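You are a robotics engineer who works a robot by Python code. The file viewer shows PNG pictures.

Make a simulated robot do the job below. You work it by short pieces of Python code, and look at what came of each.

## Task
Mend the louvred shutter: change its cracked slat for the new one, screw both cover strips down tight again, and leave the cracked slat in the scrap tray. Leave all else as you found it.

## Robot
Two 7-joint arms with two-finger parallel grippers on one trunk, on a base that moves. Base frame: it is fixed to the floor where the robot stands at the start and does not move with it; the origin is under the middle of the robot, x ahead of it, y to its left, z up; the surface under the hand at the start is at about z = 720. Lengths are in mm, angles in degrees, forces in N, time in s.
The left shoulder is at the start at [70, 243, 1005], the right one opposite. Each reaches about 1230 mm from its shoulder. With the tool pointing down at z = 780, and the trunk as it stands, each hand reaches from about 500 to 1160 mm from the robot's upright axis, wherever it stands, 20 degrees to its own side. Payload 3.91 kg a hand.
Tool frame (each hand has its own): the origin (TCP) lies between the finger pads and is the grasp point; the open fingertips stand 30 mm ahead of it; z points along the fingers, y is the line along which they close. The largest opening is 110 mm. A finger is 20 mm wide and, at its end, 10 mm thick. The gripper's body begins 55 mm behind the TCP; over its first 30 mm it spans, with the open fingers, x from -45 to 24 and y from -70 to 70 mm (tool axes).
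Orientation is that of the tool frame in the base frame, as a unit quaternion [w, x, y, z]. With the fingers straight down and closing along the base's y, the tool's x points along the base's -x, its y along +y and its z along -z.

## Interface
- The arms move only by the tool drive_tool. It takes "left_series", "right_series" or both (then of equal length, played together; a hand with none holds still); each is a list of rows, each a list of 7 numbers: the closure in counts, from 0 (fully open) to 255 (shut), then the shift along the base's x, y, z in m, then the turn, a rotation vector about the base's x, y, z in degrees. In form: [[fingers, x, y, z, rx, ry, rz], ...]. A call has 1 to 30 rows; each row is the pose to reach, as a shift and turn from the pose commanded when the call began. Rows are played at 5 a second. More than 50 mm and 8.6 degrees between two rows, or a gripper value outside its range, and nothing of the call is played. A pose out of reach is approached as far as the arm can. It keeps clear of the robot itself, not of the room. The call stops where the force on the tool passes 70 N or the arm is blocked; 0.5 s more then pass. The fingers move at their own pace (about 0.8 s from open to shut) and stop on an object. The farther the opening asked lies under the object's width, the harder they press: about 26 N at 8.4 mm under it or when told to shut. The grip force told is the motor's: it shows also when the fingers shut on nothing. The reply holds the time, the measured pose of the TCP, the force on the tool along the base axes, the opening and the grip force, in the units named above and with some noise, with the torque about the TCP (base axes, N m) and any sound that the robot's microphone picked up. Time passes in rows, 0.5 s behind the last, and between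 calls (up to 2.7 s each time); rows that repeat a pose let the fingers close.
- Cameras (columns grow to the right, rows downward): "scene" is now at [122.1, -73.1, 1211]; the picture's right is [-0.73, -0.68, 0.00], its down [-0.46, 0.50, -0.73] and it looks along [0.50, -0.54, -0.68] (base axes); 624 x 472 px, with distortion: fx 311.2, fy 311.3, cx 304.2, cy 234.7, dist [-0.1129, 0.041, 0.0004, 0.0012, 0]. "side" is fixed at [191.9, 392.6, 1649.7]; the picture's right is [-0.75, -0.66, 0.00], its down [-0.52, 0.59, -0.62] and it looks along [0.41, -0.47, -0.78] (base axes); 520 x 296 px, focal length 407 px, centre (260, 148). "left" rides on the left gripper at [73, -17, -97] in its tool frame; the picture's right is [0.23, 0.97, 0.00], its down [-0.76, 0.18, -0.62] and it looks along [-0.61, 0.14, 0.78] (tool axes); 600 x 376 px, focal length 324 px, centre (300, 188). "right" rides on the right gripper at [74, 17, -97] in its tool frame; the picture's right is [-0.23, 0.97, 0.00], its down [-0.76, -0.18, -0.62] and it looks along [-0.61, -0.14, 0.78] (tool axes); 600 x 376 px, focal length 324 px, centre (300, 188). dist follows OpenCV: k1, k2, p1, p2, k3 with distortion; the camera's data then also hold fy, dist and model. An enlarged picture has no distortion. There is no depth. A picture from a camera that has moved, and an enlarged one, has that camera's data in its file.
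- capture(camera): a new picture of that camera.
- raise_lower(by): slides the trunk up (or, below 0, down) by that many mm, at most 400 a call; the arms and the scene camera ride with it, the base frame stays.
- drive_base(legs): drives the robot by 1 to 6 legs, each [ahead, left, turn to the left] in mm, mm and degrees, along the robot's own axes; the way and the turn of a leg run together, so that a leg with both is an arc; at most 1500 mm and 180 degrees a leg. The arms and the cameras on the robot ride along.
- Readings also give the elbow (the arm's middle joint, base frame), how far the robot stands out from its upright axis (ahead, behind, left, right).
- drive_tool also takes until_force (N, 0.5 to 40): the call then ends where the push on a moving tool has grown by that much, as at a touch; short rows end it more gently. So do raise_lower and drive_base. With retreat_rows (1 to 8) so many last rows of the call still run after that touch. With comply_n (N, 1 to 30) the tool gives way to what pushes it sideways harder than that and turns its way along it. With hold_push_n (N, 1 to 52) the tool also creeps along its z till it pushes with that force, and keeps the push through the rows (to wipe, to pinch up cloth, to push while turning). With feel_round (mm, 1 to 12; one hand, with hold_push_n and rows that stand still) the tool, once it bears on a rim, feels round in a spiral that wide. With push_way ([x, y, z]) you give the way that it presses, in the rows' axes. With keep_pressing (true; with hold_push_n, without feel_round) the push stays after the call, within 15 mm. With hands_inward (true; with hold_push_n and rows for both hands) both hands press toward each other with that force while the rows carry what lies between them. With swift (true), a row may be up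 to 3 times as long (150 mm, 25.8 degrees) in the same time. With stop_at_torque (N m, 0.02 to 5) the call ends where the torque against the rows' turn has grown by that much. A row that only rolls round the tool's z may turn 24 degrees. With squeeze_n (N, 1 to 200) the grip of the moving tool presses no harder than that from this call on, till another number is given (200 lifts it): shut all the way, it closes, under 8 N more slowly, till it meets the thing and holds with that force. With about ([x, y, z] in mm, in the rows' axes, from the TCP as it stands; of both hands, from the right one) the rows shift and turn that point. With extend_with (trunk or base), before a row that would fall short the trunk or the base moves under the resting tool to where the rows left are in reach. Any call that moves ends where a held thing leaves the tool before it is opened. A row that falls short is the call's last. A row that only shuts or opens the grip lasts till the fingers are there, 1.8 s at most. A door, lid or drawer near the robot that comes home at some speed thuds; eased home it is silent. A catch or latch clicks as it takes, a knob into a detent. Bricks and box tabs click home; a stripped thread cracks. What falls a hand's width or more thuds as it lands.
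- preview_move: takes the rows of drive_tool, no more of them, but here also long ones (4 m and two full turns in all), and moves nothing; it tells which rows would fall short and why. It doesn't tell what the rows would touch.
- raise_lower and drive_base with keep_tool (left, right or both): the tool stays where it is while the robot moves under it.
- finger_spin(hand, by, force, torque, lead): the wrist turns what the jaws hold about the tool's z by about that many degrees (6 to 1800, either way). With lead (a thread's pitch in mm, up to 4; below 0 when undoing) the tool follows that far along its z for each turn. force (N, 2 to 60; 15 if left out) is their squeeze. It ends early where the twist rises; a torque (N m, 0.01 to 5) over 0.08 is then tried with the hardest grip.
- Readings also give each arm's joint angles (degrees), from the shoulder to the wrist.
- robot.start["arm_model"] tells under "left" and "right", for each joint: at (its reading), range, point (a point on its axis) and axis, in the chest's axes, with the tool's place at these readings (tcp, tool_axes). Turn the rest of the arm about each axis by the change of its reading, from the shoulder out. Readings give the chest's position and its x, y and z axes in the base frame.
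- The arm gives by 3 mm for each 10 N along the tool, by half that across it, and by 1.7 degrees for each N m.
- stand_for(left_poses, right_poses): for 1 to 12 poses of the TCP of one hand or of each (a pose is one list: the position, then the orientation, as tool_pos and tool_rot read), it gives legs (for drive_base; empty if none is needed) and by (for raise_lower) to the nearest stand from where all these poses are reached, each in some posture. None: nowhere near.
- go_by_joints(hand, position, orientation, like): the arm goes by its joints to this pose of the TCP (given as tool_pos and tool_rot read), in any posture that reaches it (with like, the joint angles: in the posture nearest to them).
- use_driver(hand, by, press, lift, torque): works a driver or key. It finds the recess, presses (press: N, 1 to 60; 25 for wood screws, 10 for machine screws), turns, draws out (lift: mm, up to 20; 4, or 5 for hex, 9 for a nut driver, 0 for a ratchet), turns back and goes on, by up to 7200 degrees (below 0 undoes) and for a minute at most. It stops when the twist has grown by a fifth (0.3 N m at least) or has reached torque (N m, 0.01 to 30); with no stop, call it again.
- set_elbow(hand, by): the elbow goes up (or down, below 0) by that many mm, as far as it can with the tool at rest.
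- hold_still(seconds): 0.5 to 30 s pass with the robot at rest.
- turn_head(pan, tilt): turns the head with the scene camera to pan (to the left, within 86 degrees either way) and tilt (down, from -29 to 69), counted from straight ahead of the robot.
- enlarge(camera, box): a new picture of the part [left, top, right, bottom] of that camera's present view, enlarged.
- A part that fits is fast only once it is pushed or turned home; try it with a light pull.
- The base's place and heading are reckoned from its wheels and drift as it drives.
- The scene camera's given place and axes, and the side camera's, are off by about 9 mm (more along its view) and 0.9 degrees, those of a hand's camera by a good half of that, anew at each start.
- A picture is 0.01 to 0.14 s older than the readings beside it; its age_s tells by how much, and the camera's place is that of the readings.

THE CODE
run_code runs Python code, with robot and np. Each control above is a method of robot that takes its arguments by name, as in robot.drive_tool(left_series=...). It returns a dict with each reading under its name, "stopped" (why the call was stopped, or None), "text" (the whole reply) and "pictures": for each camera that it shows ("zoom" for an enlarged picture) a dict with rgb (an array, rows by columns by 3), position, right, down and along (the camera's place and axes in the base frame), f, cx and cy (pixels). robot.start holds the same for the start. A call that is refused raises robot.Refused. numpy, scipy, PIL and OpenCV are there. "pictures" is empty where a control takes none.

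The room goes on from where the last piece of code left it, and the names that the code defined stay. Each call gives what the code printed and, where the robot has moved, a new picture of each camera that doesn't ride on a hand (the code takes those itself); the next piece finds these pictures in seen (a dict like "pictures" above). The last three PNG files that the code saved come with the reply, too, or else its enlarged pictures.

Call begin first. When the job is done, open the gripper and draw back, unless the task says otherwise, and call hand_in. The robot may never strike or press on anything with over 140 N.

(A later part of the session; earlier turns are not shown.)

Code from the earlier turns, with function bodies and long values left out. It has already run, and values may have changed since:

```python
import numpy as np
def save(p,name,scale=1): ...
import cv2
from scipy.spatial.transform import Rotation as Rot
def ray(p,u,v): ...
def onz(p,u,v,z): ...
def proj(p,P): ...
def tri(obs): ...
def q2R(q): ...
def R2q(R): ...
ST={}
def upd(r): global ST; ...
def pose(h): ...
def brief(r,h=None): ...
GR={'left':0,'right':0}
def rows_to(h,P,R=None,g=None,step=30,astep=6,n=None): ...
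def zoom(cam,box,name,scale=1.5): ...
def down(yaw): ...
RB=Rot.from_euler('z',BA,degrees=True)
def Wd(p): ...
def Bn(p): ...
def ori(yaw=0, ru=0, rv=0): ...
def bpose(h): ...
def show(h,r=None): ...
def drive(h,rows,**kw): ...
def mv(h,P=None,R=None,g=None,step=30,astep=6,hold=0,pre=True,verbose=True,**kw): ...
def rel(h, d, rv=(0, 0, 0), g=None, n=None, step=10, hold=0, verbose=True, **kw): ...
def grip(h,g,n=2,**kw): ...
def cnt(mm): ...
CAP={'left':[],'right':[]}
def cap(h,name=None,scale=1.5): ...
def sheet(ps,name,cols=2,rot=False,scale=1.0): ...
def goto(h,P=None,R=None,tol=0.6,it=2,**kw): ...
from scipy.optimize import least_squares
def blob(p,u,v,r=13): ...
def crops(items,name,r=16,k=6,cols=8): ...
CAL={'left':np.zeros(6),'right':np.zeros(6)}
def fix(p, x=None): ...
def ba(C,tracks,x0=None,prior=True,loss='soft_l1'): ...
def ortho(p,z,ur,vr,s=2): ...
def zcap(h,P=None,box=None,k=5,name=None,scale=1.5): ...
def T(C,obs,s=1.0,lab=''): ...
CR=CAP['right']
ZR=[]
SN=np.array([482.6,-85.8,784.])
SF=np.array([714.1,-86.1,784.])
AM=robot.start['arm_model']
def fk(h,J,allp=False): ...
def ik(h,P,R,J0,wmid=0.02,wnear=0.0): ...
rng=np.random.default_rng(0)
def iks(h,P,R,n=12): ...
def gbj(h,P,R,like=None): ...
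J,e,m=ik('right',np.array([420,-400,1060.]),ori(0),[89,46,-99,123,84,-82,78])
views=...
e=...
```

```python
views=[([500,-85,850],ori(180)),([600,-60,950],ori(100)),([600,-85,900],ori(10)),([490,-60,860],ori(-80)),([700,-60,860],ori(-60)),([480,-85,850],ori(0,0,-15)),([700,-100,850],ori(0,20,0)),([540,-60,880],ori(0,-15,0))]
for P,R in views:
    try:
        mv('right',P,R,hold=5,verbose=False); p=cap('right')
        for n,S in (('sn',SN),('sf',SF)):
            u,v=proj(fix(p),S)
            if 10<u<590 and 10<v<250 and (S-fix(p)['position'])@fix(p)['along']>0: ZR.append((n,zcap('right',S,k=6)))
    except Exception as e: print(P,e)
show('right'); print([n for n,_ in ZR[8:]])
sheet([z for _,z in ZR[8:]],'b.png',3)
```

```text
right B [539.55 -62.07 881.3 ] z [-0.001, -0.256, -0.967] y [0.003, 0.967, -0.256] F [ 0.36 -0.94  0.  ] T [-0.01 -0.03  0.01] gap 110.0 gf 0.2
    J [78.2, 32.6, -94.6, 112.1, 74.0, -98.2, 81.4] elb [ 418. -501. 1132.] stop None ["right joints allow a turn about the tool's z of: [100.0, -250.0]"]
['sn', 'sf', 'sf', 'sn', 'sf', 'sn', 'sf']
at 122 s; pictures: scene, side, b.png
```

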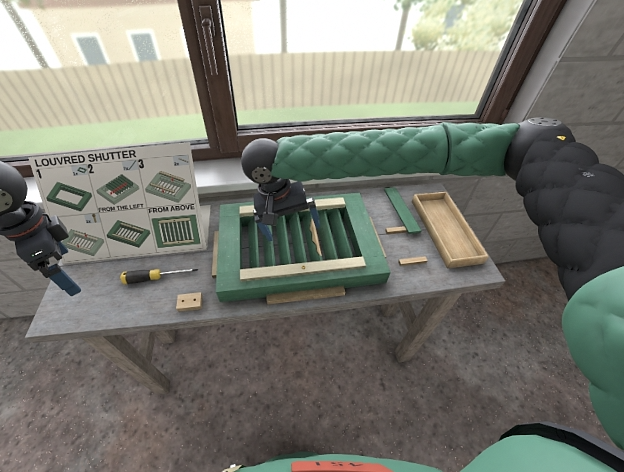

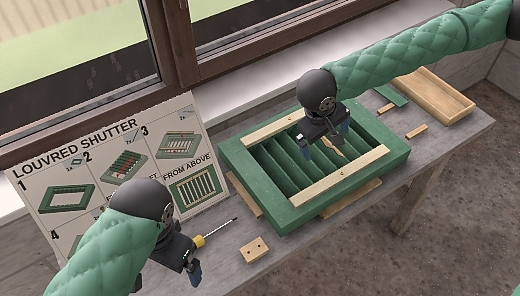

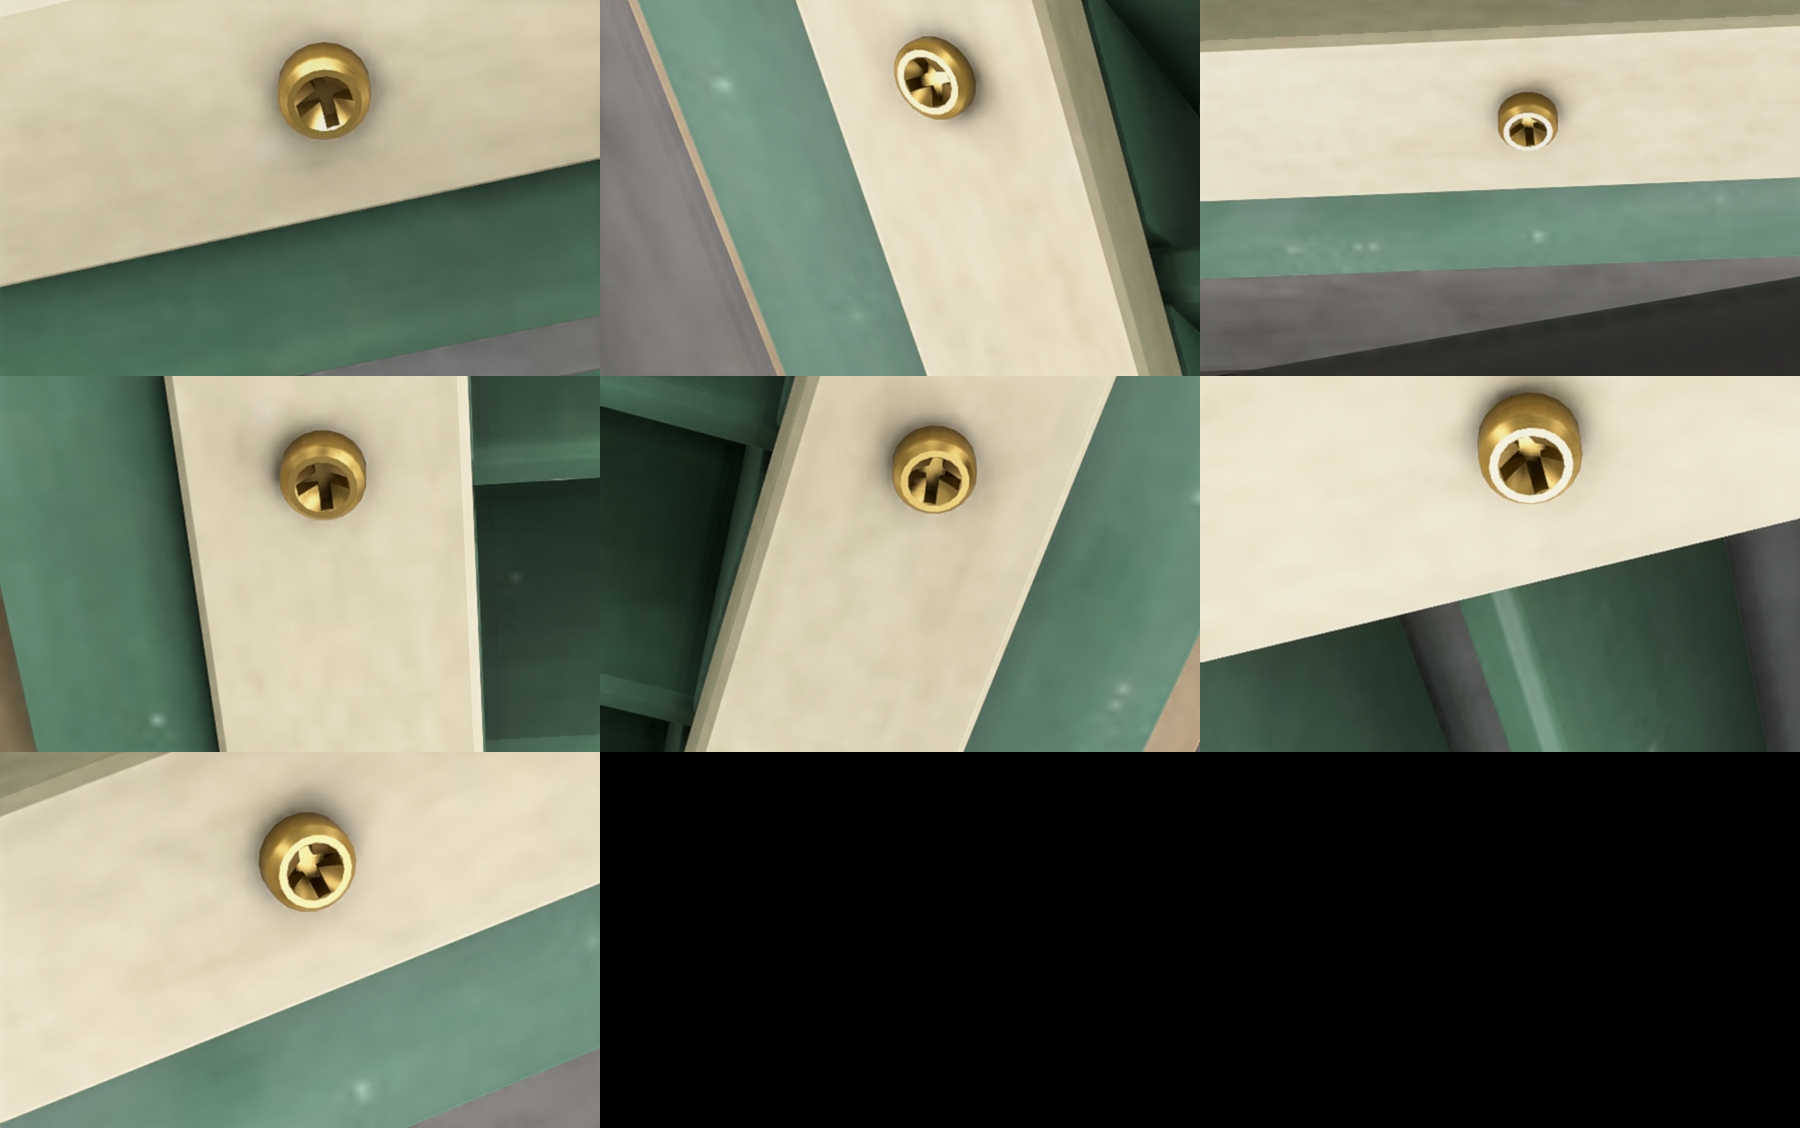

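```python
pix={0:(331,117),1:(317,94),2:(321,98),3:(325,111),4:(328,117),6:(313,126),7:(331,111),8:(324,103),9:(327,82),10:(328,131),11:(323,111),12:(335,105),13:(331,89),14:(315,118)}
def unz(z,u,v):
    b=z['base']; return b['cx']+(u-z['cx'])*b['f']/z['f'], b['cy']+(v-z['cy'])*b['f']/z['f']
CZ=[z['base'] for _,z in ZR]
tr={n:[(i,*unz(ZR[i][1],*pix[i])) for i in pix if ZR[i][0]==n] for n in('sn','sf')}
x,f,sdv=ba(CZ,list(tr.values())); print(x,sdv,f)
for n in tr: print(n,tri([(fix(CZ[i],x),a,b) for i,a,b in tr[n]]))
CAL['right']=x
n0=len(CR); ps=[]
for P,R in [([560,-430,900],ori(0)),([680,-450,900],ori(0,0,10)),([680,-460,880],ori(90)),([600,-400,880],ori(-60))]:
    if len(ps)==3: mv('right',[640,-430,900],ori(15),verbose=False)
    mv('right',P,R,hold=5,verbose=False); ps.append(cap('right'))
show('right'); sheet(ps,'a.png',2,scale=1.4); print(n0)
```

```text
[-0.05  6.38  1.88  0.1  -0.79  0.65] [0.67 0.9  0.8  0.22 0.16 0.17] [-0.68  1.   -0.1   1.6   2.06  0.72 -0.24 -0.22  2.57 -1.8  -0.71  1.08  0.29 -0.58 -0.37  0.05  0.01  0.04 -1.09 -0.16  0.17 -1.23  0.61  0.58
 -0.49  0.39  0.36 -1.26 -0.    0.53  0.16  0.08 -0.66  0.54]
sn (array([482.52, -85.04, 780.85]), [0.82, 0.79, 1.19, 0.22, 1.83, 0.73, 0.39, 0.19])
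sf (array([714.37, -85.88, 779.86]), [0.02, 0.67, 0.86, 0.75, 0.39, 0.73])
right B [ 601.63 -401.16  879.3 ] z [0.007, -0.003, -1.0] y [0.866, 0.499, 0.005] F [-0.26 -0.17  0.  ] T [-0.01 -0.01  0.  ] gap 110.0 gf 0.2
    J [74.7, 64.6, -88.3, 107.2, 79.3, -80.0, 103.8] elb [ 210. -710. 1162.] stop None ["right joints allow a turn about the tool's z of: [70.0, -270.0]"]
15
at 139 s; pictures: scene, side, a.png
```

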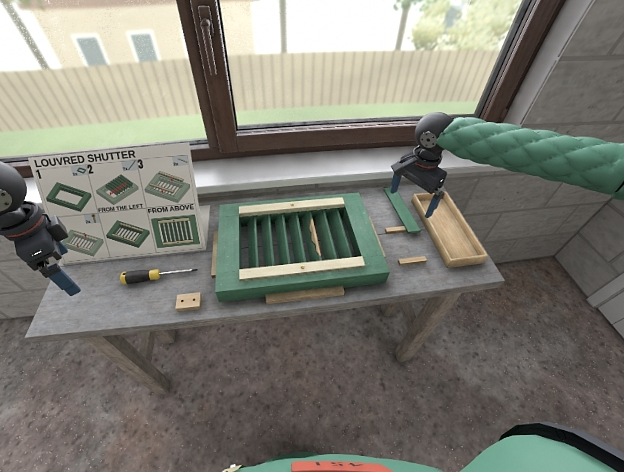

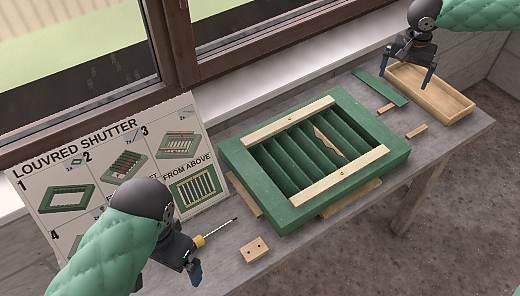

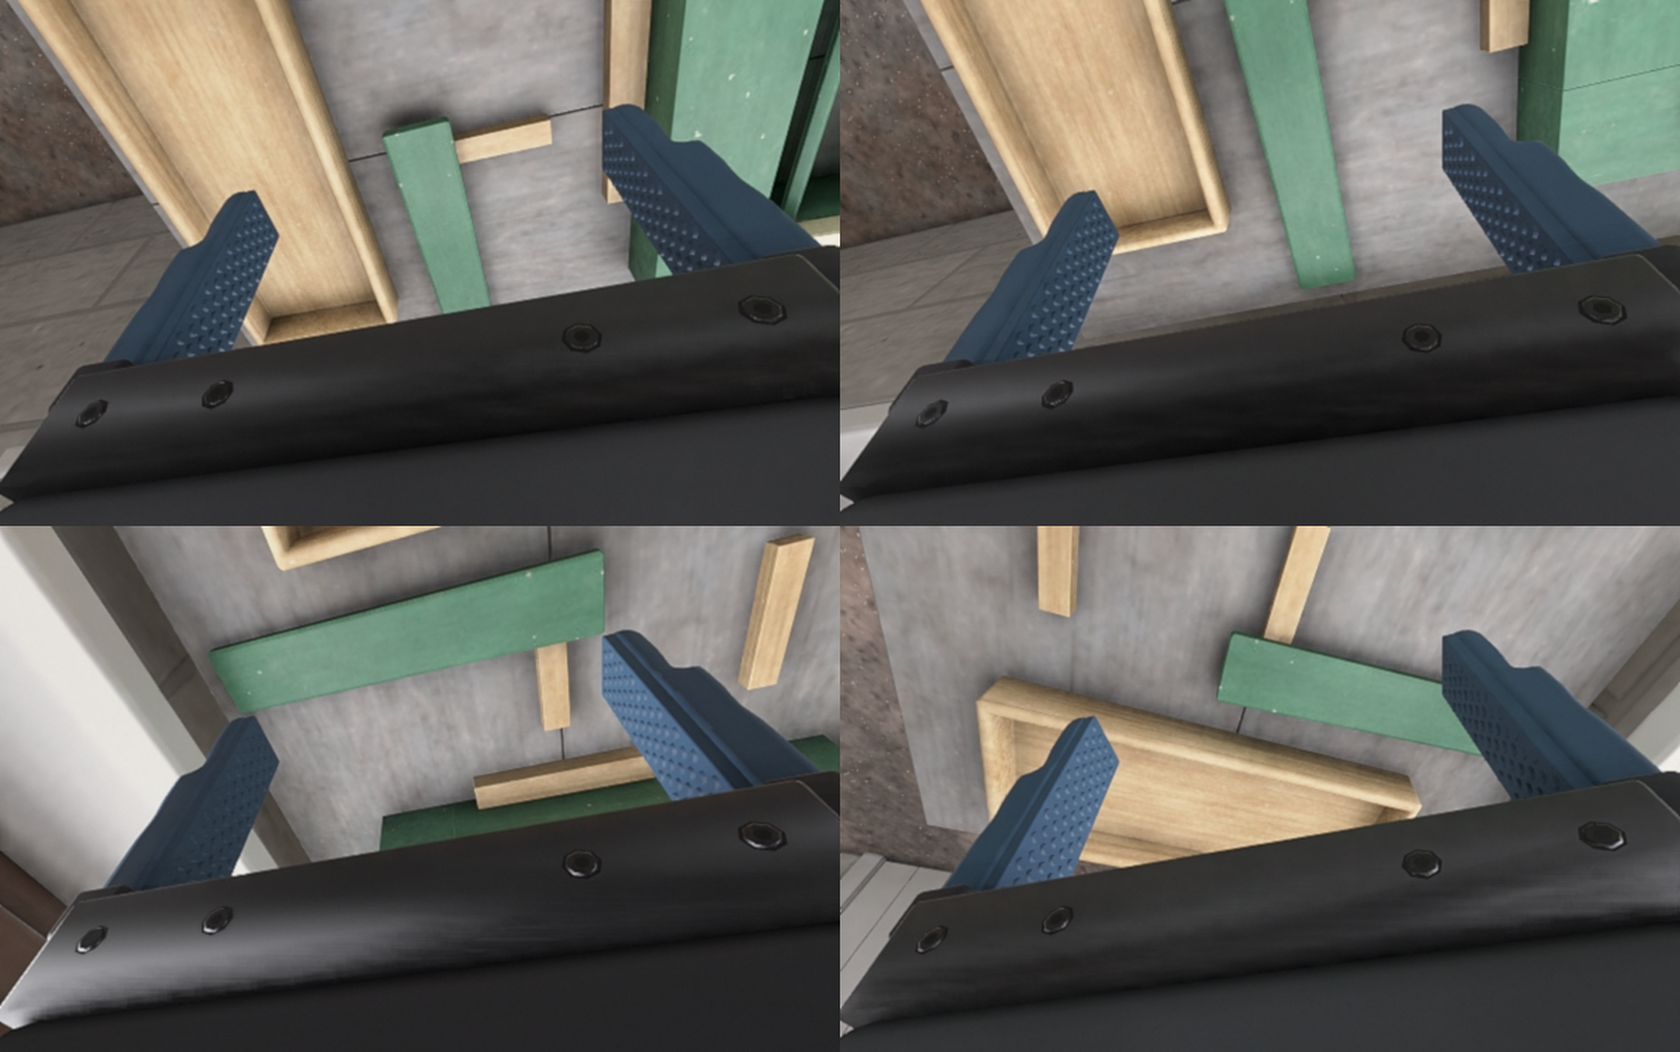

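```python
a=T(CR,[(15,384,137),(17,603,26),(18,379,173)],1.4,'slat nr'); b=T(CR,[(15,449,123),(17,604,107),(18,394,108)],1.4,'slat nl')
c=T(CR,[(16,461,288),(17,210,126)],1.4,'slat fr'); d=T(CR,[(16,515,278),(17,240,187)],1.4,'slat fl')
print(np.linalg.norm(a-b),np.linalg.norm(c-d),np.linalg.norm(a-c),np.linalg.norm(b-d))
NS=(a,b,c,d)
T(CR,[(15,398,321),(16,387,231),(17,285,45),(18,581,280)],1.4,'tray far-left')
for lab,(i,u,v) in dict(tr_nl=(18,137,176),tr_fr=(15,258,346),b1_l=(15,551,133),b2a=(17,762,161),b2b=(17,797,14)).items(): print(lab,onz(fix(CR[i]),u/1.4,v/1.4,745 if lab[0]=='t' else 730))
mv('right',[560,-300,950],ori(0),verbose=False)
ps=[]
for P,R in [([480,-200,900],ori(0)),([680,-200,880],ori(0)),([600,-110,950],ori(0,20,15))]:
    mv('right',P,R,hold=5,verbose=False); ps.append(cap('right'))
print(len(CR))
sheet(ps,'a.png',2,scale=1.4)
```

```text
slat nr [ 593.08 -460.77  737.67] [0.2, 0.4, 0.32]
slat nl [ 592.95 -420.72  738.62] [0.78, 0.4, 0.72]
slat fr [ 812.45 -458.81  718.11] [0.19, 0.19]
slat fl [ 813.55 -418.03  718.76] [1.34, 1.34]
40.06726161160045 40.801871517241615 220.25579207264167 221.5136974978748
tray far-left [ 740.4  -493.45  748.34] [1.91, 1.08, 0.35, 1.49]
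tr_nl [ 460.06 -496.61  745.  ]
tr_fr [ 742.64 -617.08  745.  ]
b1_l [ 618.45 -361.21  730.  ]
b2a [ 500.09 -360.81  730.  ]
b2b [ 499.26 -440.62  730.  ]
22
at 149 s; pictures: scene, side, a.png
```

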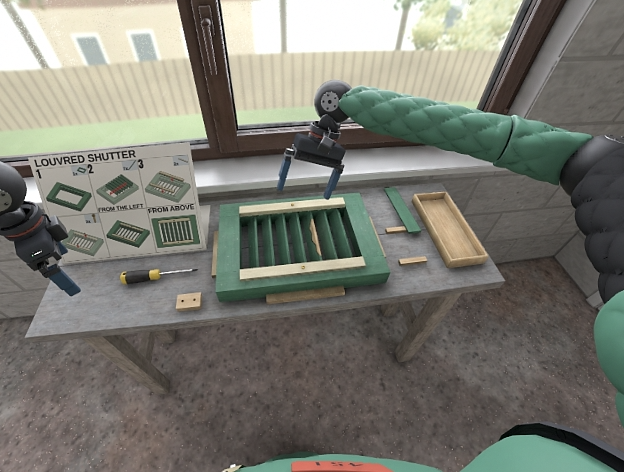

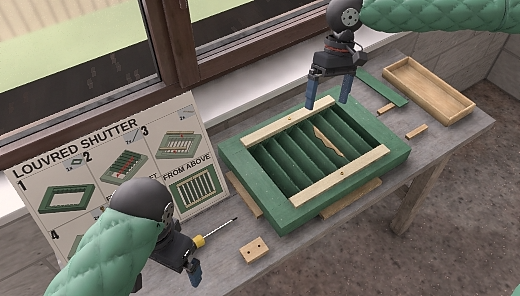

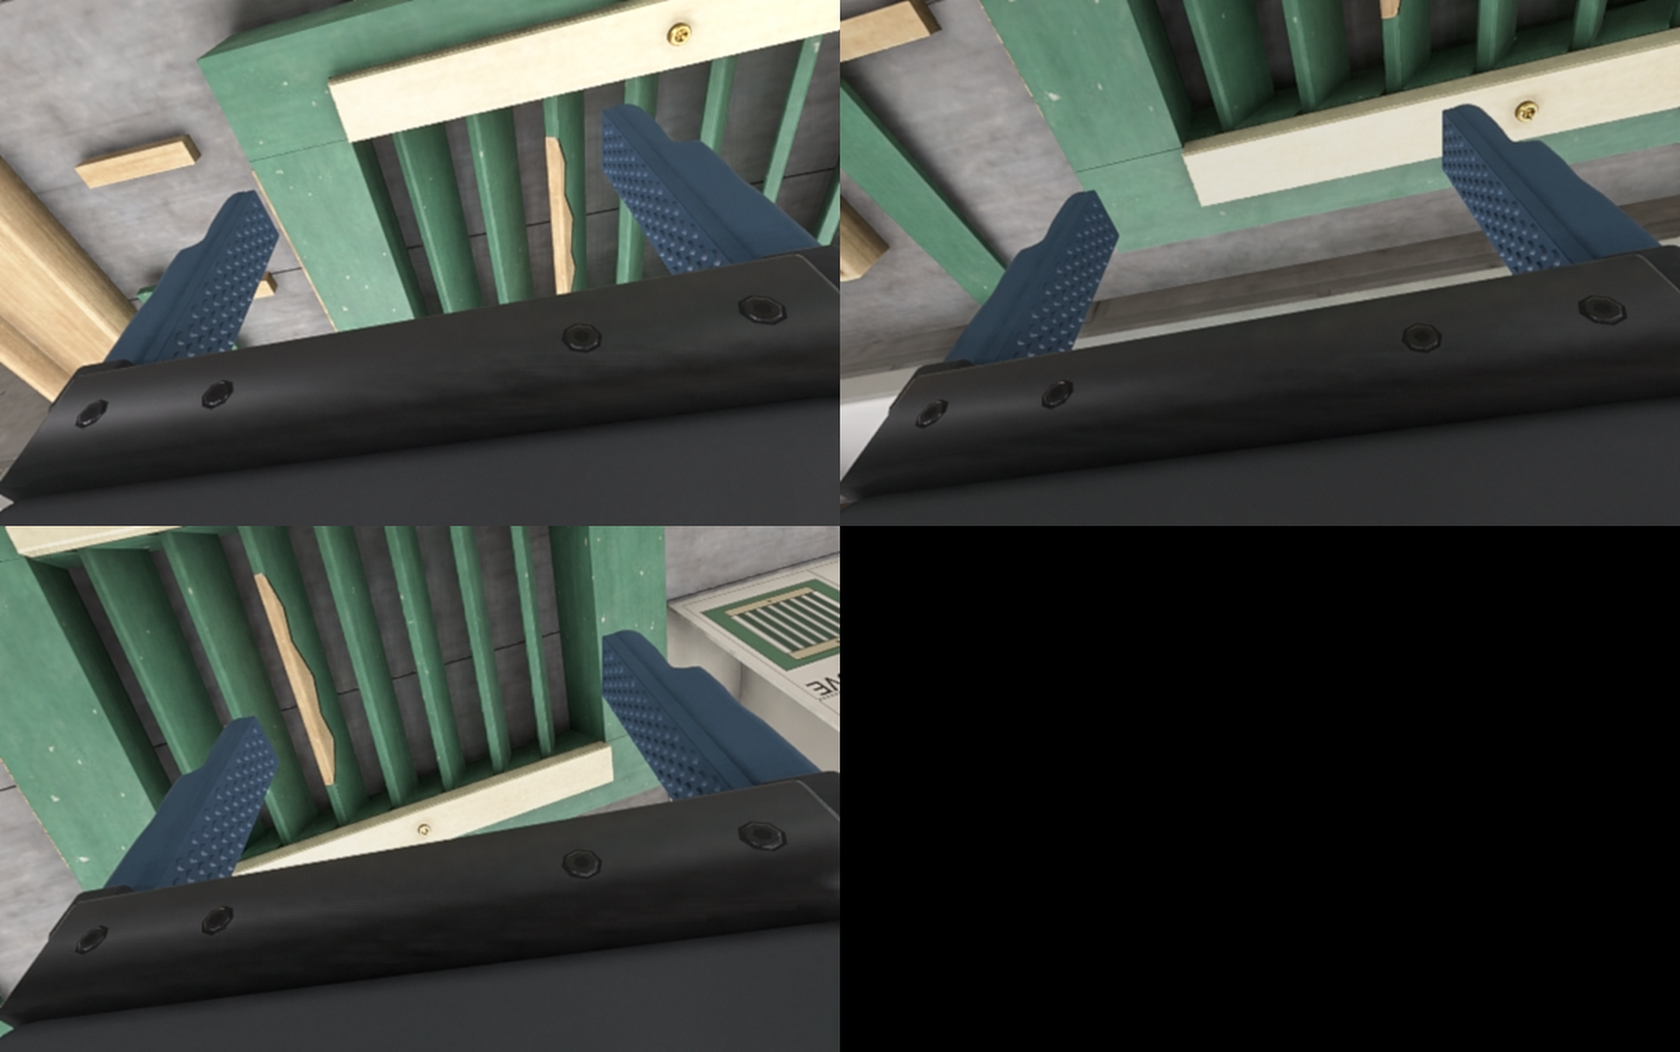

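```python
mv('left',[400,600,1000],ori(-30))
mv('right',[530,100,930],ori(60),verbose=False)
goto('right',[540,300,860],ori(90))
p=cap('right','a.png')
zz=zcap('right',[543,320,737],k=2,name='b.png')
```

```text
left B [398.94 597.93 998.6 ] z [0.002, -0.0, -1.0] y [0.504, 0.864, 0.001] F [ 0.45 -0.91  0.1 ] T [ 0.01  0.   -0.03] gap 110.0 gf 0.1
    J [69.1, 95.7, -74.9, 122.4, 88.4, -83.9, -3.8] elb [ -72.  785. 1246.] stop None ["left joints allow a turn about the tool's z of: [160.0, -170.0]"]
right B [540.37 299.98 858.4 ] z [-0.008, -0.007, -1.0] y [-1.0, 0.002, 0.008] F [ 0.   0.  -0.9] T [0.01 0.02 0.01] gap 110.0 gf 0.0
    J [78.0, -0.3, -95.6, 86.0, 78.3, -83.8, -1.8] elb [ 479. -199. 1118.] stop None ["right joints allow a turn about the tool's z of: [180.0, -170.0]"]
at 159 s; pictures: scene, side, a.png, b.png
```

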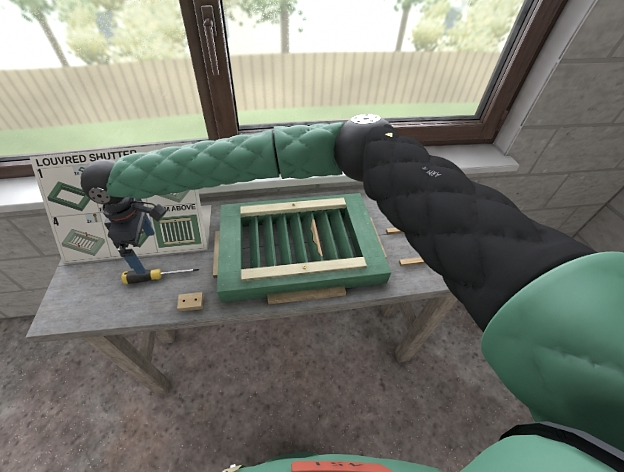

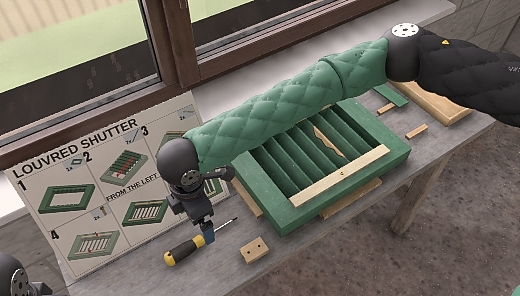

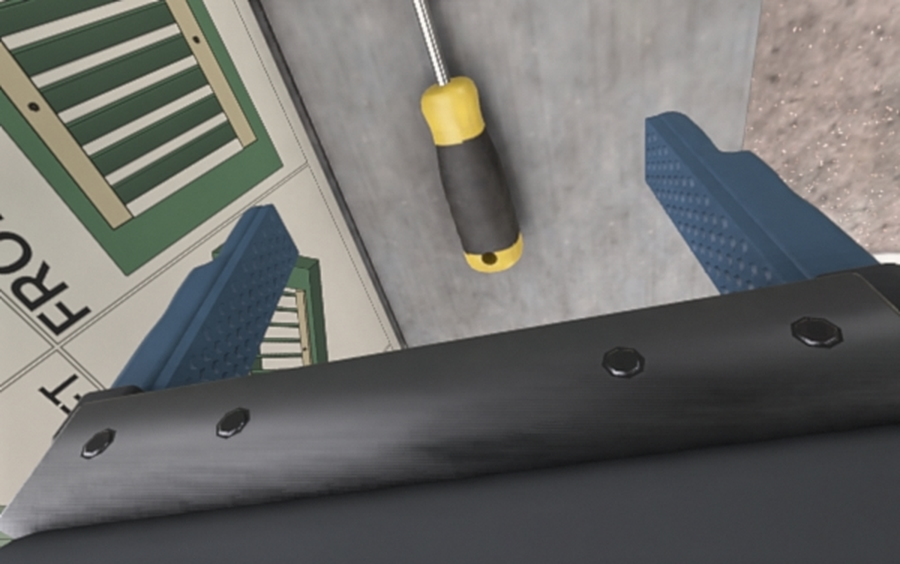

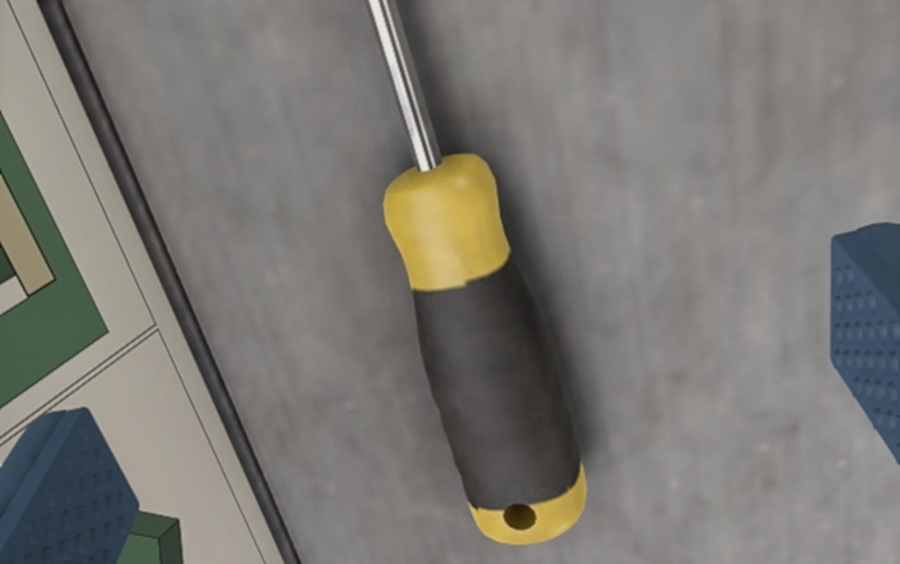

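```python
print(onz(fix(zz),428/1.5,168/1.5,736), onz(fix(zz),520/1.5,517/1.5,752))
for i in range(5):
    upd(robot.hold_still(seconds=0.5)); p,R=bpose('right'); print(p,R.as_matrix()[:,2]*100, ST['chest position'],ST['chest axes'][2])
for i in range(4):
    rel('right',[0,0,-1],hold=2,verbose=False); p,R=bpose('right'); print(p,R.as_matrix()[:,2]*100)
mv('right',[485,320,800],ori(90),g=230,verbose=False)
mv('right',[485,320,765],ori(90),hold=2)
r=rel('right',[0,0,-25],step=2,until_force=3)
```

```text
[542.58 296.91 736.  ] [540.2  383.75 752.  ]
[540.52 299.81 858.4 ] [ -0.77  -0.67 -99.99] [-105.9, 33.2, 1233.3] [0.0089, 0.0038, 1.0]
[540.52 299.81 858.4 ] [ -0.77  -0.67 -99.99] [-105.9, 33.2, 1233.3] [0.0089, 0.0038, 1.0]
[540.52 299.81 858.4 ] [ -0.77  -0.67 -99.99] [-105.9, 33.2, 1233.3] [0.0089, 0.0038, 1.0]
[540.52 299.81 858.4 ] [ -0.77  -0.67 -99.99] [-105.9, 33.2, 1233.3] [0.0089, 0.0038, 1.0]
[540.52 299.81 858.4 ] [ -0.77  -0.67 -99.99] [-105.9, 33.2, 1233.3] [0.0089, 0.0038, 1.0]
[539.09 301.29 858.2 ] [ -0.77  -0.67 -99.99]
[539.32 301.98 857.5 ] [ -0.77  -0.67 -99.99]
[539.49 302.12 857.  ] [ -0.77  -0.67 -99.99]
[540.33 300.9  856.3 ] [ -0.77  -0.67 -99.99]
right B [485.05 321.39 766.5 ] z [0.002, 0.006, -1.0] y [-1.0, 0.002, -0.002] F [0.23 0.68 0.2 ] T [ 0.01 -0.02  0.03] gap 11.1 gf 0.0
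    J [72.3, -2.7, -100.4, 86.0, 72.3, -79.1, 2.5] elb [ 463. -176. 1067.] stop None ["right joints allow a turn about the tool's z of: [200.0, -170.0]"]
right B [483.38 319.49 750.3 ] z [0.001, 0.004, -1.0] y [-1.0, 0.002, -0.001] F [ 0.11  0.75 -0.2 ] T [ 0.01  0.01 -0.02] gap 11.1 gf 0.1
    J [71.7, -2.8, -101.4, 85.3, 71.7, -78.0, 2.4] elb [ 460. -176. 1059.] stop stopped in row 10 (right hand): the force on the tool changed by as much as was asked; the commanded pose now lies on the row's line, as far along as the tool got ["right joints allow a turn about the tool's z of: [200.0, -170.0]", "stopped in row 10 (right hand): the force on the tool changed by as much as was asked; the commanded pose now lies on the row's line, as far along as the tool got"]
at 169 s; pictures: scene, side
```

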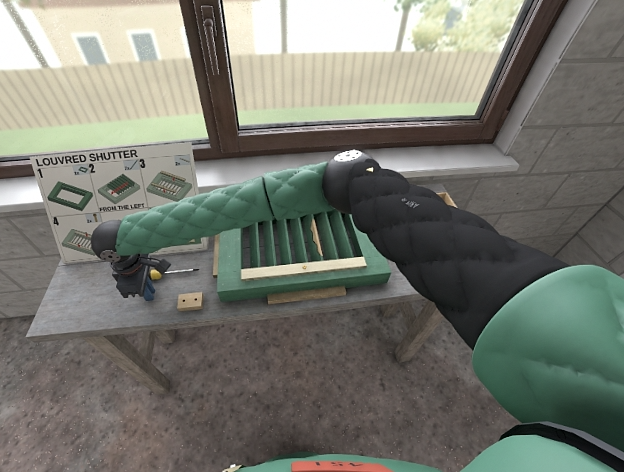

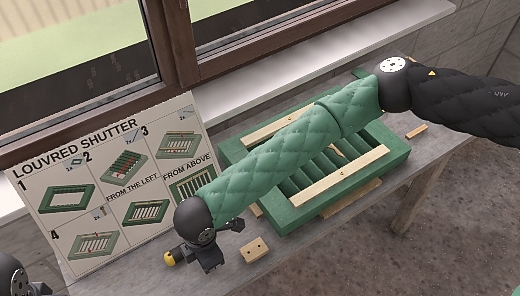

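```python
mv('right',[500,320,800],ori(90),g=cnt(60),verbose=False)
mv('right',[542,310,800],ori(92),hold=3)
box=[250,40,400,134]
def gray(p): return cv2.cvtColor(p['rgb'],cv2.COLOR_RGB2GRAY).astype(np.float32)
z0=zcap('right',box=box,name='a.png'); g0=gray(z0); p0,R0=bpose('right')
P0=onz(fix(z0),300,188,748)
for i in range(8):
    rel('right',[0,0,1 if i%2 else -1],hold=2,verbose=False); p,R=bpose('right')
    z1=zcap('right',box=box)
    Wm=np.eye(2,3,dtype=np.float32)
    sh,_=cv2.phaseCorrelate(g0,gray(z1),cv2.createHanningWindow((600,376),cv2.CV_32F)); Wm[:,2]=sh
    _,Wm=cv2.findTransformECC(g0,gray(z1),Wm,cv2.MOTION_AFFINE,(3,50,1e-5),None,5)
    q=Wm@[300,188,1]
    print(p-p0,(R*R0.inv()).as_rotvec(degrees=True),'img shift',q-[300,188],'apparent',onz(fix(z1),q[0],q[1],748)-P0)
```

```text
right B [542.01 310.87 801.4 ] z [0.0, -0.003, -1.0] y [-0.999, -0.036, -0.0] F [-0.1  -0.03  0.1 ] T [ 0.02 -0.01 -0.01] gap 59.6 gf 0.0
    J [75.1, -2.1, -98.5, 82.1, 75.7, -80.1, -5.1] elb [ 473. -182. 1090.] stop None ["right joints allow a turn about the tool's z of: [200.0, -160.0]"]
[-0.71  0.33 -2.4 ] [0. 0. 0.] img shift [-1.03  3.02] apparent [0.01 0.71 0.  ]
[-1.07  0.13 -0.5 ] [0. 0. 0.] img shift [-2.11  0.01] apparent [-0.26  0.7   0.  ]
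[-1.07  0.13 -0.6 ] [0. 0. 0.] img shift [-2.07  0.4 ] apparent [-0.25  0.6   0.  ]
[-1.44 -1.21 -0.2 ] [0. 0. 0.] img shift [3.06 4.92] apparent [-0.33  0.46  0.  ]
[-0.09  1.11  0.9 ] [0. 0. 0.] img shift [1.37 1.02] apparent [-0.51  0.27  0.  ]
[-0.28  1.06  1.3 ] [0. 0. 0.] img shift [0.24 0.35] apparent [-0.6   0.33  0.  ]
[-0.84  2.36 -1.2 ] [0. 0. 0.] img shift [-1.13 -3.38] apparent [0.41 0.99 0.  ]
[-0.27  1.38  0.7 ] [0. 0. 0.] img shift [-2.18 -5.85] apparent [-1.04  0.93  0.  ]
at 176 s; pictures: scene, side, a.png
```

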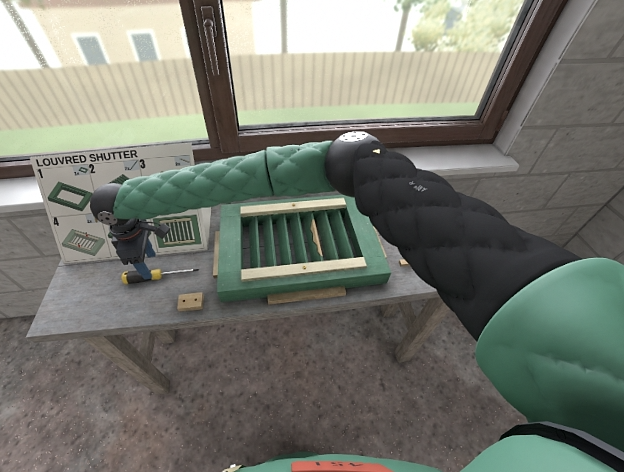

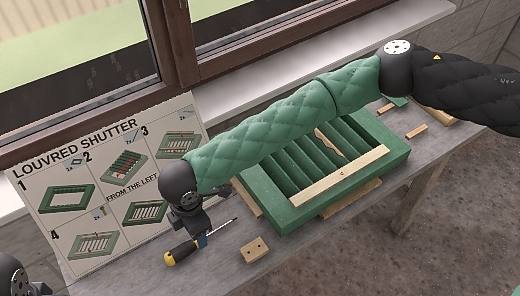

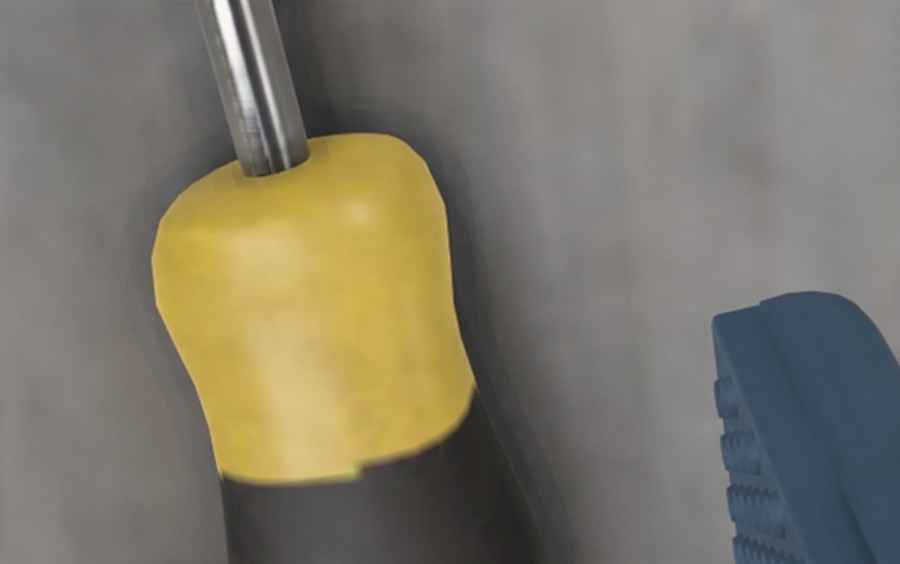

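```python
def mount(h):
    A=[];Rr=[]
    for p in CAP[h]:
        t,R=p['tool']; A.append(R.inv().apply(np.array(p['position'])-t)); Rr.append((R.inv()*Rot.from_matrix(np.c_[p['right'],p['down'],p['along']])).as_quat())
    A=np.array(A); Rr=Rot.from_quat(Rr); Rm=Rr.mean()
    print(h,A.mean(0),A.std(0),(Rr*Rm.inv()).as_rotvec(degrees=True).std(0))
    return A.mean(0),Rm
MT={h:mount(h) for h in CAP}
for i in range(8):
    rel('right',[0,0,1 if i%2 else -1],hold=2,verbose=False); p,R=bpose('right')
    a=robot.capture(camera='right')['pictures']['right']; b=robot.capture(camera='right')['pictures']['right']
    print(p,Bn(a['position']),Bn(b['position']),a['along']*100,ST['right_joint angles'])
```

```text
left [ 73.12 -16.93 -97.9 ] [0.78 0.56 0.84] [0.08 0.08 0.1 ]
right [ 72.83  17.39 -97.96] [0.99 1.01 0.84] [0.08 0.09 0.09]
[541.61 310.04 799.7 ] [527.62 237.45 898.2 ] [527.62 237.45 898.2 ] [ 27.44  55.92 -78.22] [75.1, -2.0, -98.4, 82.0, 75.6, -80.1, -5.1]
[541.61 310.04 799.7 ] [527.6  237.55 898.3 ] [527.6  237.55 898.3 ] [ 27.44  55.92 -78.22] [75.1, -2.0, -98.4, 82.0, 75.6, -80.1, -5.1]
[541.61 310.04 799.7 ] [527.6  237.55 898.3 ] [527.6  237.55 898.3 ] [ 27.44  55.92 -78.22] [75.1, -2.0, -98.4, 82.0, 75.6, -80.1, -5.1]
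[541.61 310.04 799.7 ] [527.6  237.55 898.3 ] [527.6  237.55 898.3 ] [ 27.44  55.92 -78.22] [75.1, -2.0, -98.4, 82.0, 75.6, -80.1, -5.1]
[541.77 312.16 800.3 ] [526.73 240.01 897.7 ] [526.73 240.01 897.7 ] [ 27.51  55.8  -78.3 ] [75.0, -2.2, -98.5, 81.8, 75.6, -80.1, -5.2]
[541.89 312.09 800.4 ] [526.76 239.91 897.7 ] [526.76 239.91 897.7 ] [ 27.52  55.81 -78.28] [75.0, -2.2, -98.5, 81.8, 75.6, -80.1, -5.2]
[544.03 311.83 800.8 ] [529.13 238.78 898.1 ] [529.13 238.78 898.1 ] [ 27.46  55.82 -78.29] [75.0, -2.2, -98.4, 81.8, 75.6, -80.1, -5.3]
[543.39 311.14 802.8 ] [528.53 238.31 900.2 ] [528.53 238.31 900.2 ] [ 27.52  55.86 -78.25] [75.1, -2.0, -98.3, 82.0, 75.6, -80.2, -5.2]
at 182 s; pictures: scene, side
```

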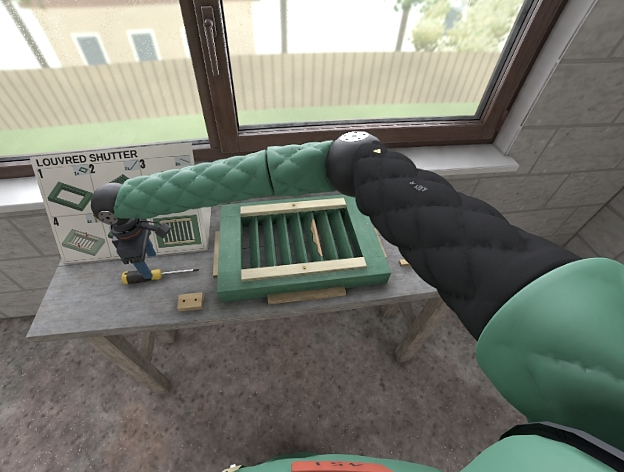

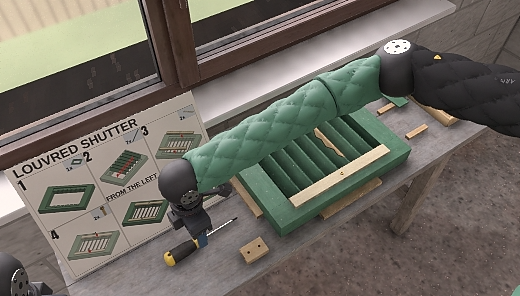

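```python
EST={}; NEST={}
def meas(h):
    p,R=bpose(h)
    c=robot.capture(camera=h)['pictures'][h]
    Rc=Rot.from_matrix(np.c_[c['right'],c['down'],c['along']])*MT[h][1].inv()
    pc=np.array(c['position'])-Rc.apply(MT[h][0])
    Rc=RB.inv()*Rc; pc=Bn(pc)
    return 0.4*p+0.6*pc, Rot.concatenate([R,Rc]).mean()
def sync(h): EST[h]=meas(h); NEST[h]=1
def drive(h,rows,filt=True,**kw):
    r=upd(robot.drive_tool(**{h+'_series':[[float(x) for x in row] for row in rows]},**kw)); GR[h]=rows[-1][0]
    P,R=EST[h]; l=np.array(rows[-1][1:],float)
    dR=Rot.from_rotvec(Bn(l[3:]),degrees=True)
    P=P+Bn(l[:3])*1000; R=dR*R
    if 'about' in kw: a=Bn(kw['about']); P=P+a-dR.apply(a)
    EST[h]=(P,R)
    if r.get('stopped') or any(k in kw for k in('hold_push_n','comply_n')): sync(h)
    elif filt and np.linalg.norm(r[h+'_wrist_force'])<2.5 and np.abs(l).max()>0 and len(rows)>2 and rows[-1]==rows[-3]:
        p,Rm=meas(h); NEST[h]+=1; k=max(0.25,1/NEST[h])
        if np.linalg.norm(p-P)>4: k=1; NEST[h]=1; print('  resync',p-P)
        EST[h]=(P+k*(p-P),Rot.from_rotvec(k*(Rm*R.inv()).as_rotvec())*R)
    return r
def rows_to(h,P,R,g,step,astep):
    p0,R0=EST[h]
    if g is None: g=GR[h]
    d=Wd(np.array(P,float)-p0); rv=Wd((R*R0.inv()).as_rotvec(degrees=True))
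    n=max(1,int(np.ceil(np.linalg.norm(d)/step)),int(np.ceil(np.linalg.norm(rv)/astep)))
    return [[g,*(d*(i/n)/1000),*(rv*i/n)] for i in range(1,n+1)]
def mv(h,P=None,R=None,g=None,step=30,astep=6,hold=2,pre=True,verbose=True,**kw):
    p0,R0=EST[h]
    if P is None: P=p0
    if R is None: R=R0
    rows=rows_to(h,P,R,g,step,astep)
    if pre:
        sub=rows if len(rows)<=30 else [rows[int(i)] for i in np.linspace(0,len(rows)-1,30)]
        t=robot.preview_move(**{h+'_series':[[float(x) for x in row] for row in sub]})['text']
        if 'every row is in reach' not in t: raise Exception('preview: '+t)
    if len(rows)+hold>30:
        n=len(rows); k=n//2
        mid=p0+(np.array(P)-p0)*k/n; Rm=Rot.from_rotvec((R*R0.inv()).as_rotvec()*k/n)*R0
        r=mv(h,mid,Rm,g,step,astep,0,False,False,**kw)
        if r.get('stopped'): return r
        return mv(h,P,R,g,step,astep,hold,False,verbose,**kw)
    r=drive(h,rows+[rows[-1]]*hold,**kw)
    if verbose or r.get('stopped'): show(h)
    if r.get('stopped') and 'until_force' not in kw: raise Exception('stopped: '+str(r['stopped']))
    return r
def show(h,r=None):
    r=r or ST
    p,R=bpose(h); M=R.as_matrix()
    known=('t:','left_','right_','trunk','robot x','stands','chest','head','left joints allow','right joints allow','stopped in')
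    ex=[l for l in r['text'].split('\n') if not l.startswith(known)]
    print(h,'B',p.round(1),'est',EST[h][0].round(1) if h in EST else '','z',np.round(M[:,2],3).tolist(),'y',np.round(M[:,1],3).tolist(),'F',Bn(r[h+'_wrist_force']).round(1),'T',Bn(r[h+'_torque']),'gap',r[h+'_finger_gap'],'gf',r[h+'_grasp_force'])
    print('    J',np.round(r[h+'_joint angles']).astype(int).tolist(),'elb',Bn(r[h+'_elbow']).round(),('STOP '+r['stopped'][:110]) if r.get('stopped') else '',ex if ex else '')
def gbj(h,P,R,like=None):
    kw=dict(hand=h,position=[float(x) for x in Wd(P)],orientation=[float(x) for x in R2q(RB*R)])
    if like is not None: kw['like']=[float(x) for x in like]
    r=upd(robot.go_by_joints(**kw)); sync(h); show(h); return r
sync('left'); sync('right')
print(onz(fix(z0),272/1.5,167/1.5,736))
SDP=np.array([542.6,311,754.]); SDR=ori(92.3)
mv('right',SDP+[0,0,25],SDR)
mv('right',SDP,SDR,step=8,until_force=4)
cap('right','a.png')
```

```text
[543.89 295.46 736.  ]
right B [541.6 309.  778.1] est [542.5 309.8 778.2] z [0.0, -0.003, -1.0] y [-0.999, -0.036, -0.0] F [-0.6  0.5  0.2] T [-0.02 -0.01  0.03] gap 59.6 gf 0.1
    J [74, -2, -99, 81, 74, -79, -6] elb [ 466. -182. 1075.]  
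right B [541.7 313.3 754.2] est [542.7 311.9 754. ] z [0.0, -0.003, -1.0] y [-0.999, -0.036, -0.0] F [ 0.7  0.6 -0.2] T [ 0.03 -0.06  0.01] gap 59.6 gf 0.0
    J [72, -3, -100, 79, 73, -78, -6] elb [ 460. -178. 1063.]
at 184 s; pictures: scene, side, a.png
```

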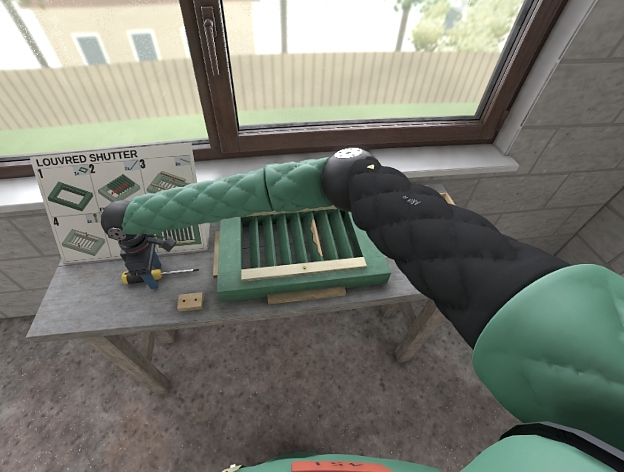

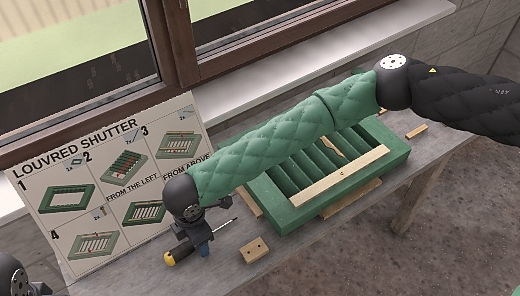

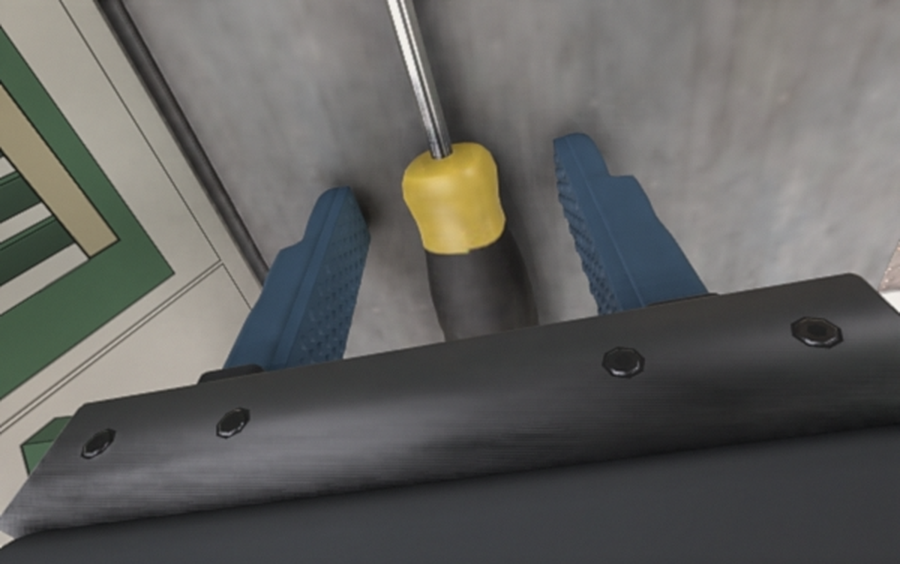

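```python
grip('right',cnt(34),n=2); grip('right',255,n=4)
a=cap('right')
mv('right',SDP+[0,0,25],SDR,step=8)
b=cap('right')
mv('right',SDP+[-10,0,130],SDR)
c=cap('right'); sheet([a,b,c],'a.png',2,scale=1.3)
zoom('side',[130,170,290,261],'b.png')
```

```text
right B [541.6 313.2 754.6] est [542.7 311.9 754. ] z [-0.001, -0.004, -1.0] y [-0.999, -0.036, 0.001] F [-0.4  0.3  0.9] T [-0.04  0.02  0.  ] gap 33.5 gf 0.1
    J [72, -3, -100, 79, 73, -78, -6] elb [ 461. -177. 1063.]  
right B [541.7 311.7 755. ] est [542.7 311.9 754. ] z [0.001, 0.004, -1.0] y [-0.999, -0.038, -0.001] F [-0.   0.9 -0.3] T [-0.02 -0.01  0.  ] gap 26.4 gf 26.6
    J [72, -3, -100, 79, 73, -78, -6] elb [ 460. -176. 1065.]  
right B [540.4 311.5 777. ] est [542.1 311.1 778.7] z [-0.0, 0.003, -1.0] y [-0.999, -0.042, 0.0] F [-0.3 -0.3 -0.4] T [ 0.01 -0.02  0.01] gap 26.4 gf 26.1
    J [74, -2, -99, 81, 75, -79, -6] elb [ 464. -182. 1078.]  
right B [529.7 310.4 885.6] est [530.6 310.9 885.1] z [-0.0, 0.003, -1.0] y [-0.999, -0.042, 0.0] F [-0.3  0.3  0.4] T [0.   0.   0.02] gap 0.0 gf 20.0
    J [79, -1, -94, 87, 79, -85, -3] elb [ 483. -194. 1130.] STOP stopped in row 6 (right hand): the held thing left the tool; the commanded pose is now the measured one ['heard: thud']
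Traceback (most recent call last):
  File "code26", line 6, in <module>
    mv('right',SDP+[-10,0,130],SDR)
    ~~^^^^^^^^^^^^^^^^^^^^^^^^^^^^^
  File "code25", line 47, in mv
    if r.get('stopped') and 'until_force' not in kw: raise Exception('stopped: '+str(r['stopped']))
                                                     ^^^^^^^^^^^^^^^^^^^^^^^^^^^^^^^^^^^^^^^^^^^^^^
Exception: stopped: stopped in row 6 (right hand): the held thing left the tool; the commanded pose is now the measured one
at 190 s; pictures: scene, side
```

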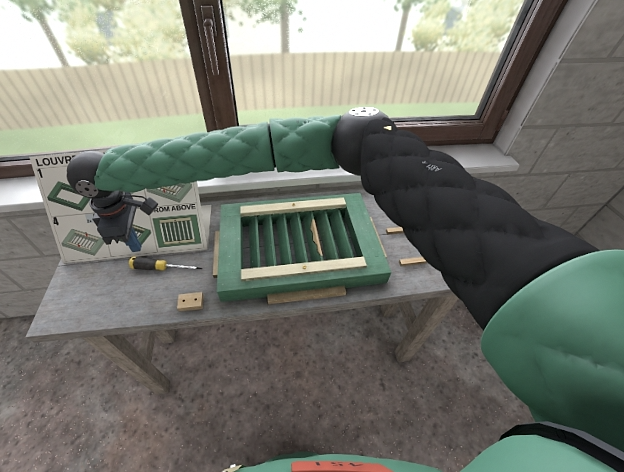

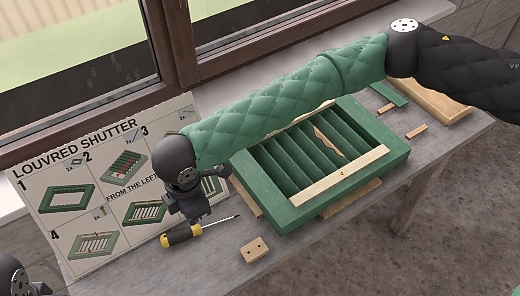

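```python
grip('right',cnt(70),n=4)
c=cap('right'); sheet([a,b,c],'a.png',2,scale=1.3)
zoom('side',[130,170,290,261],'b.png')
```

```text
right B [529.5 310.6 885.1] est [530.6 310.9 885.1] z [-0.0, 0.003, -1.0] y [-0.999, -0.044, 0.0] F [-0.4 -1.1  0.9] T [-0.03  0.02 -0.01] gap 68.9 gf 0.1
    J [79, -1, -94, 87, 79, -85, -3] elb [ 482. -191. 1128.]
at 191 s; pictures: scene, side, a.png, b.png
```

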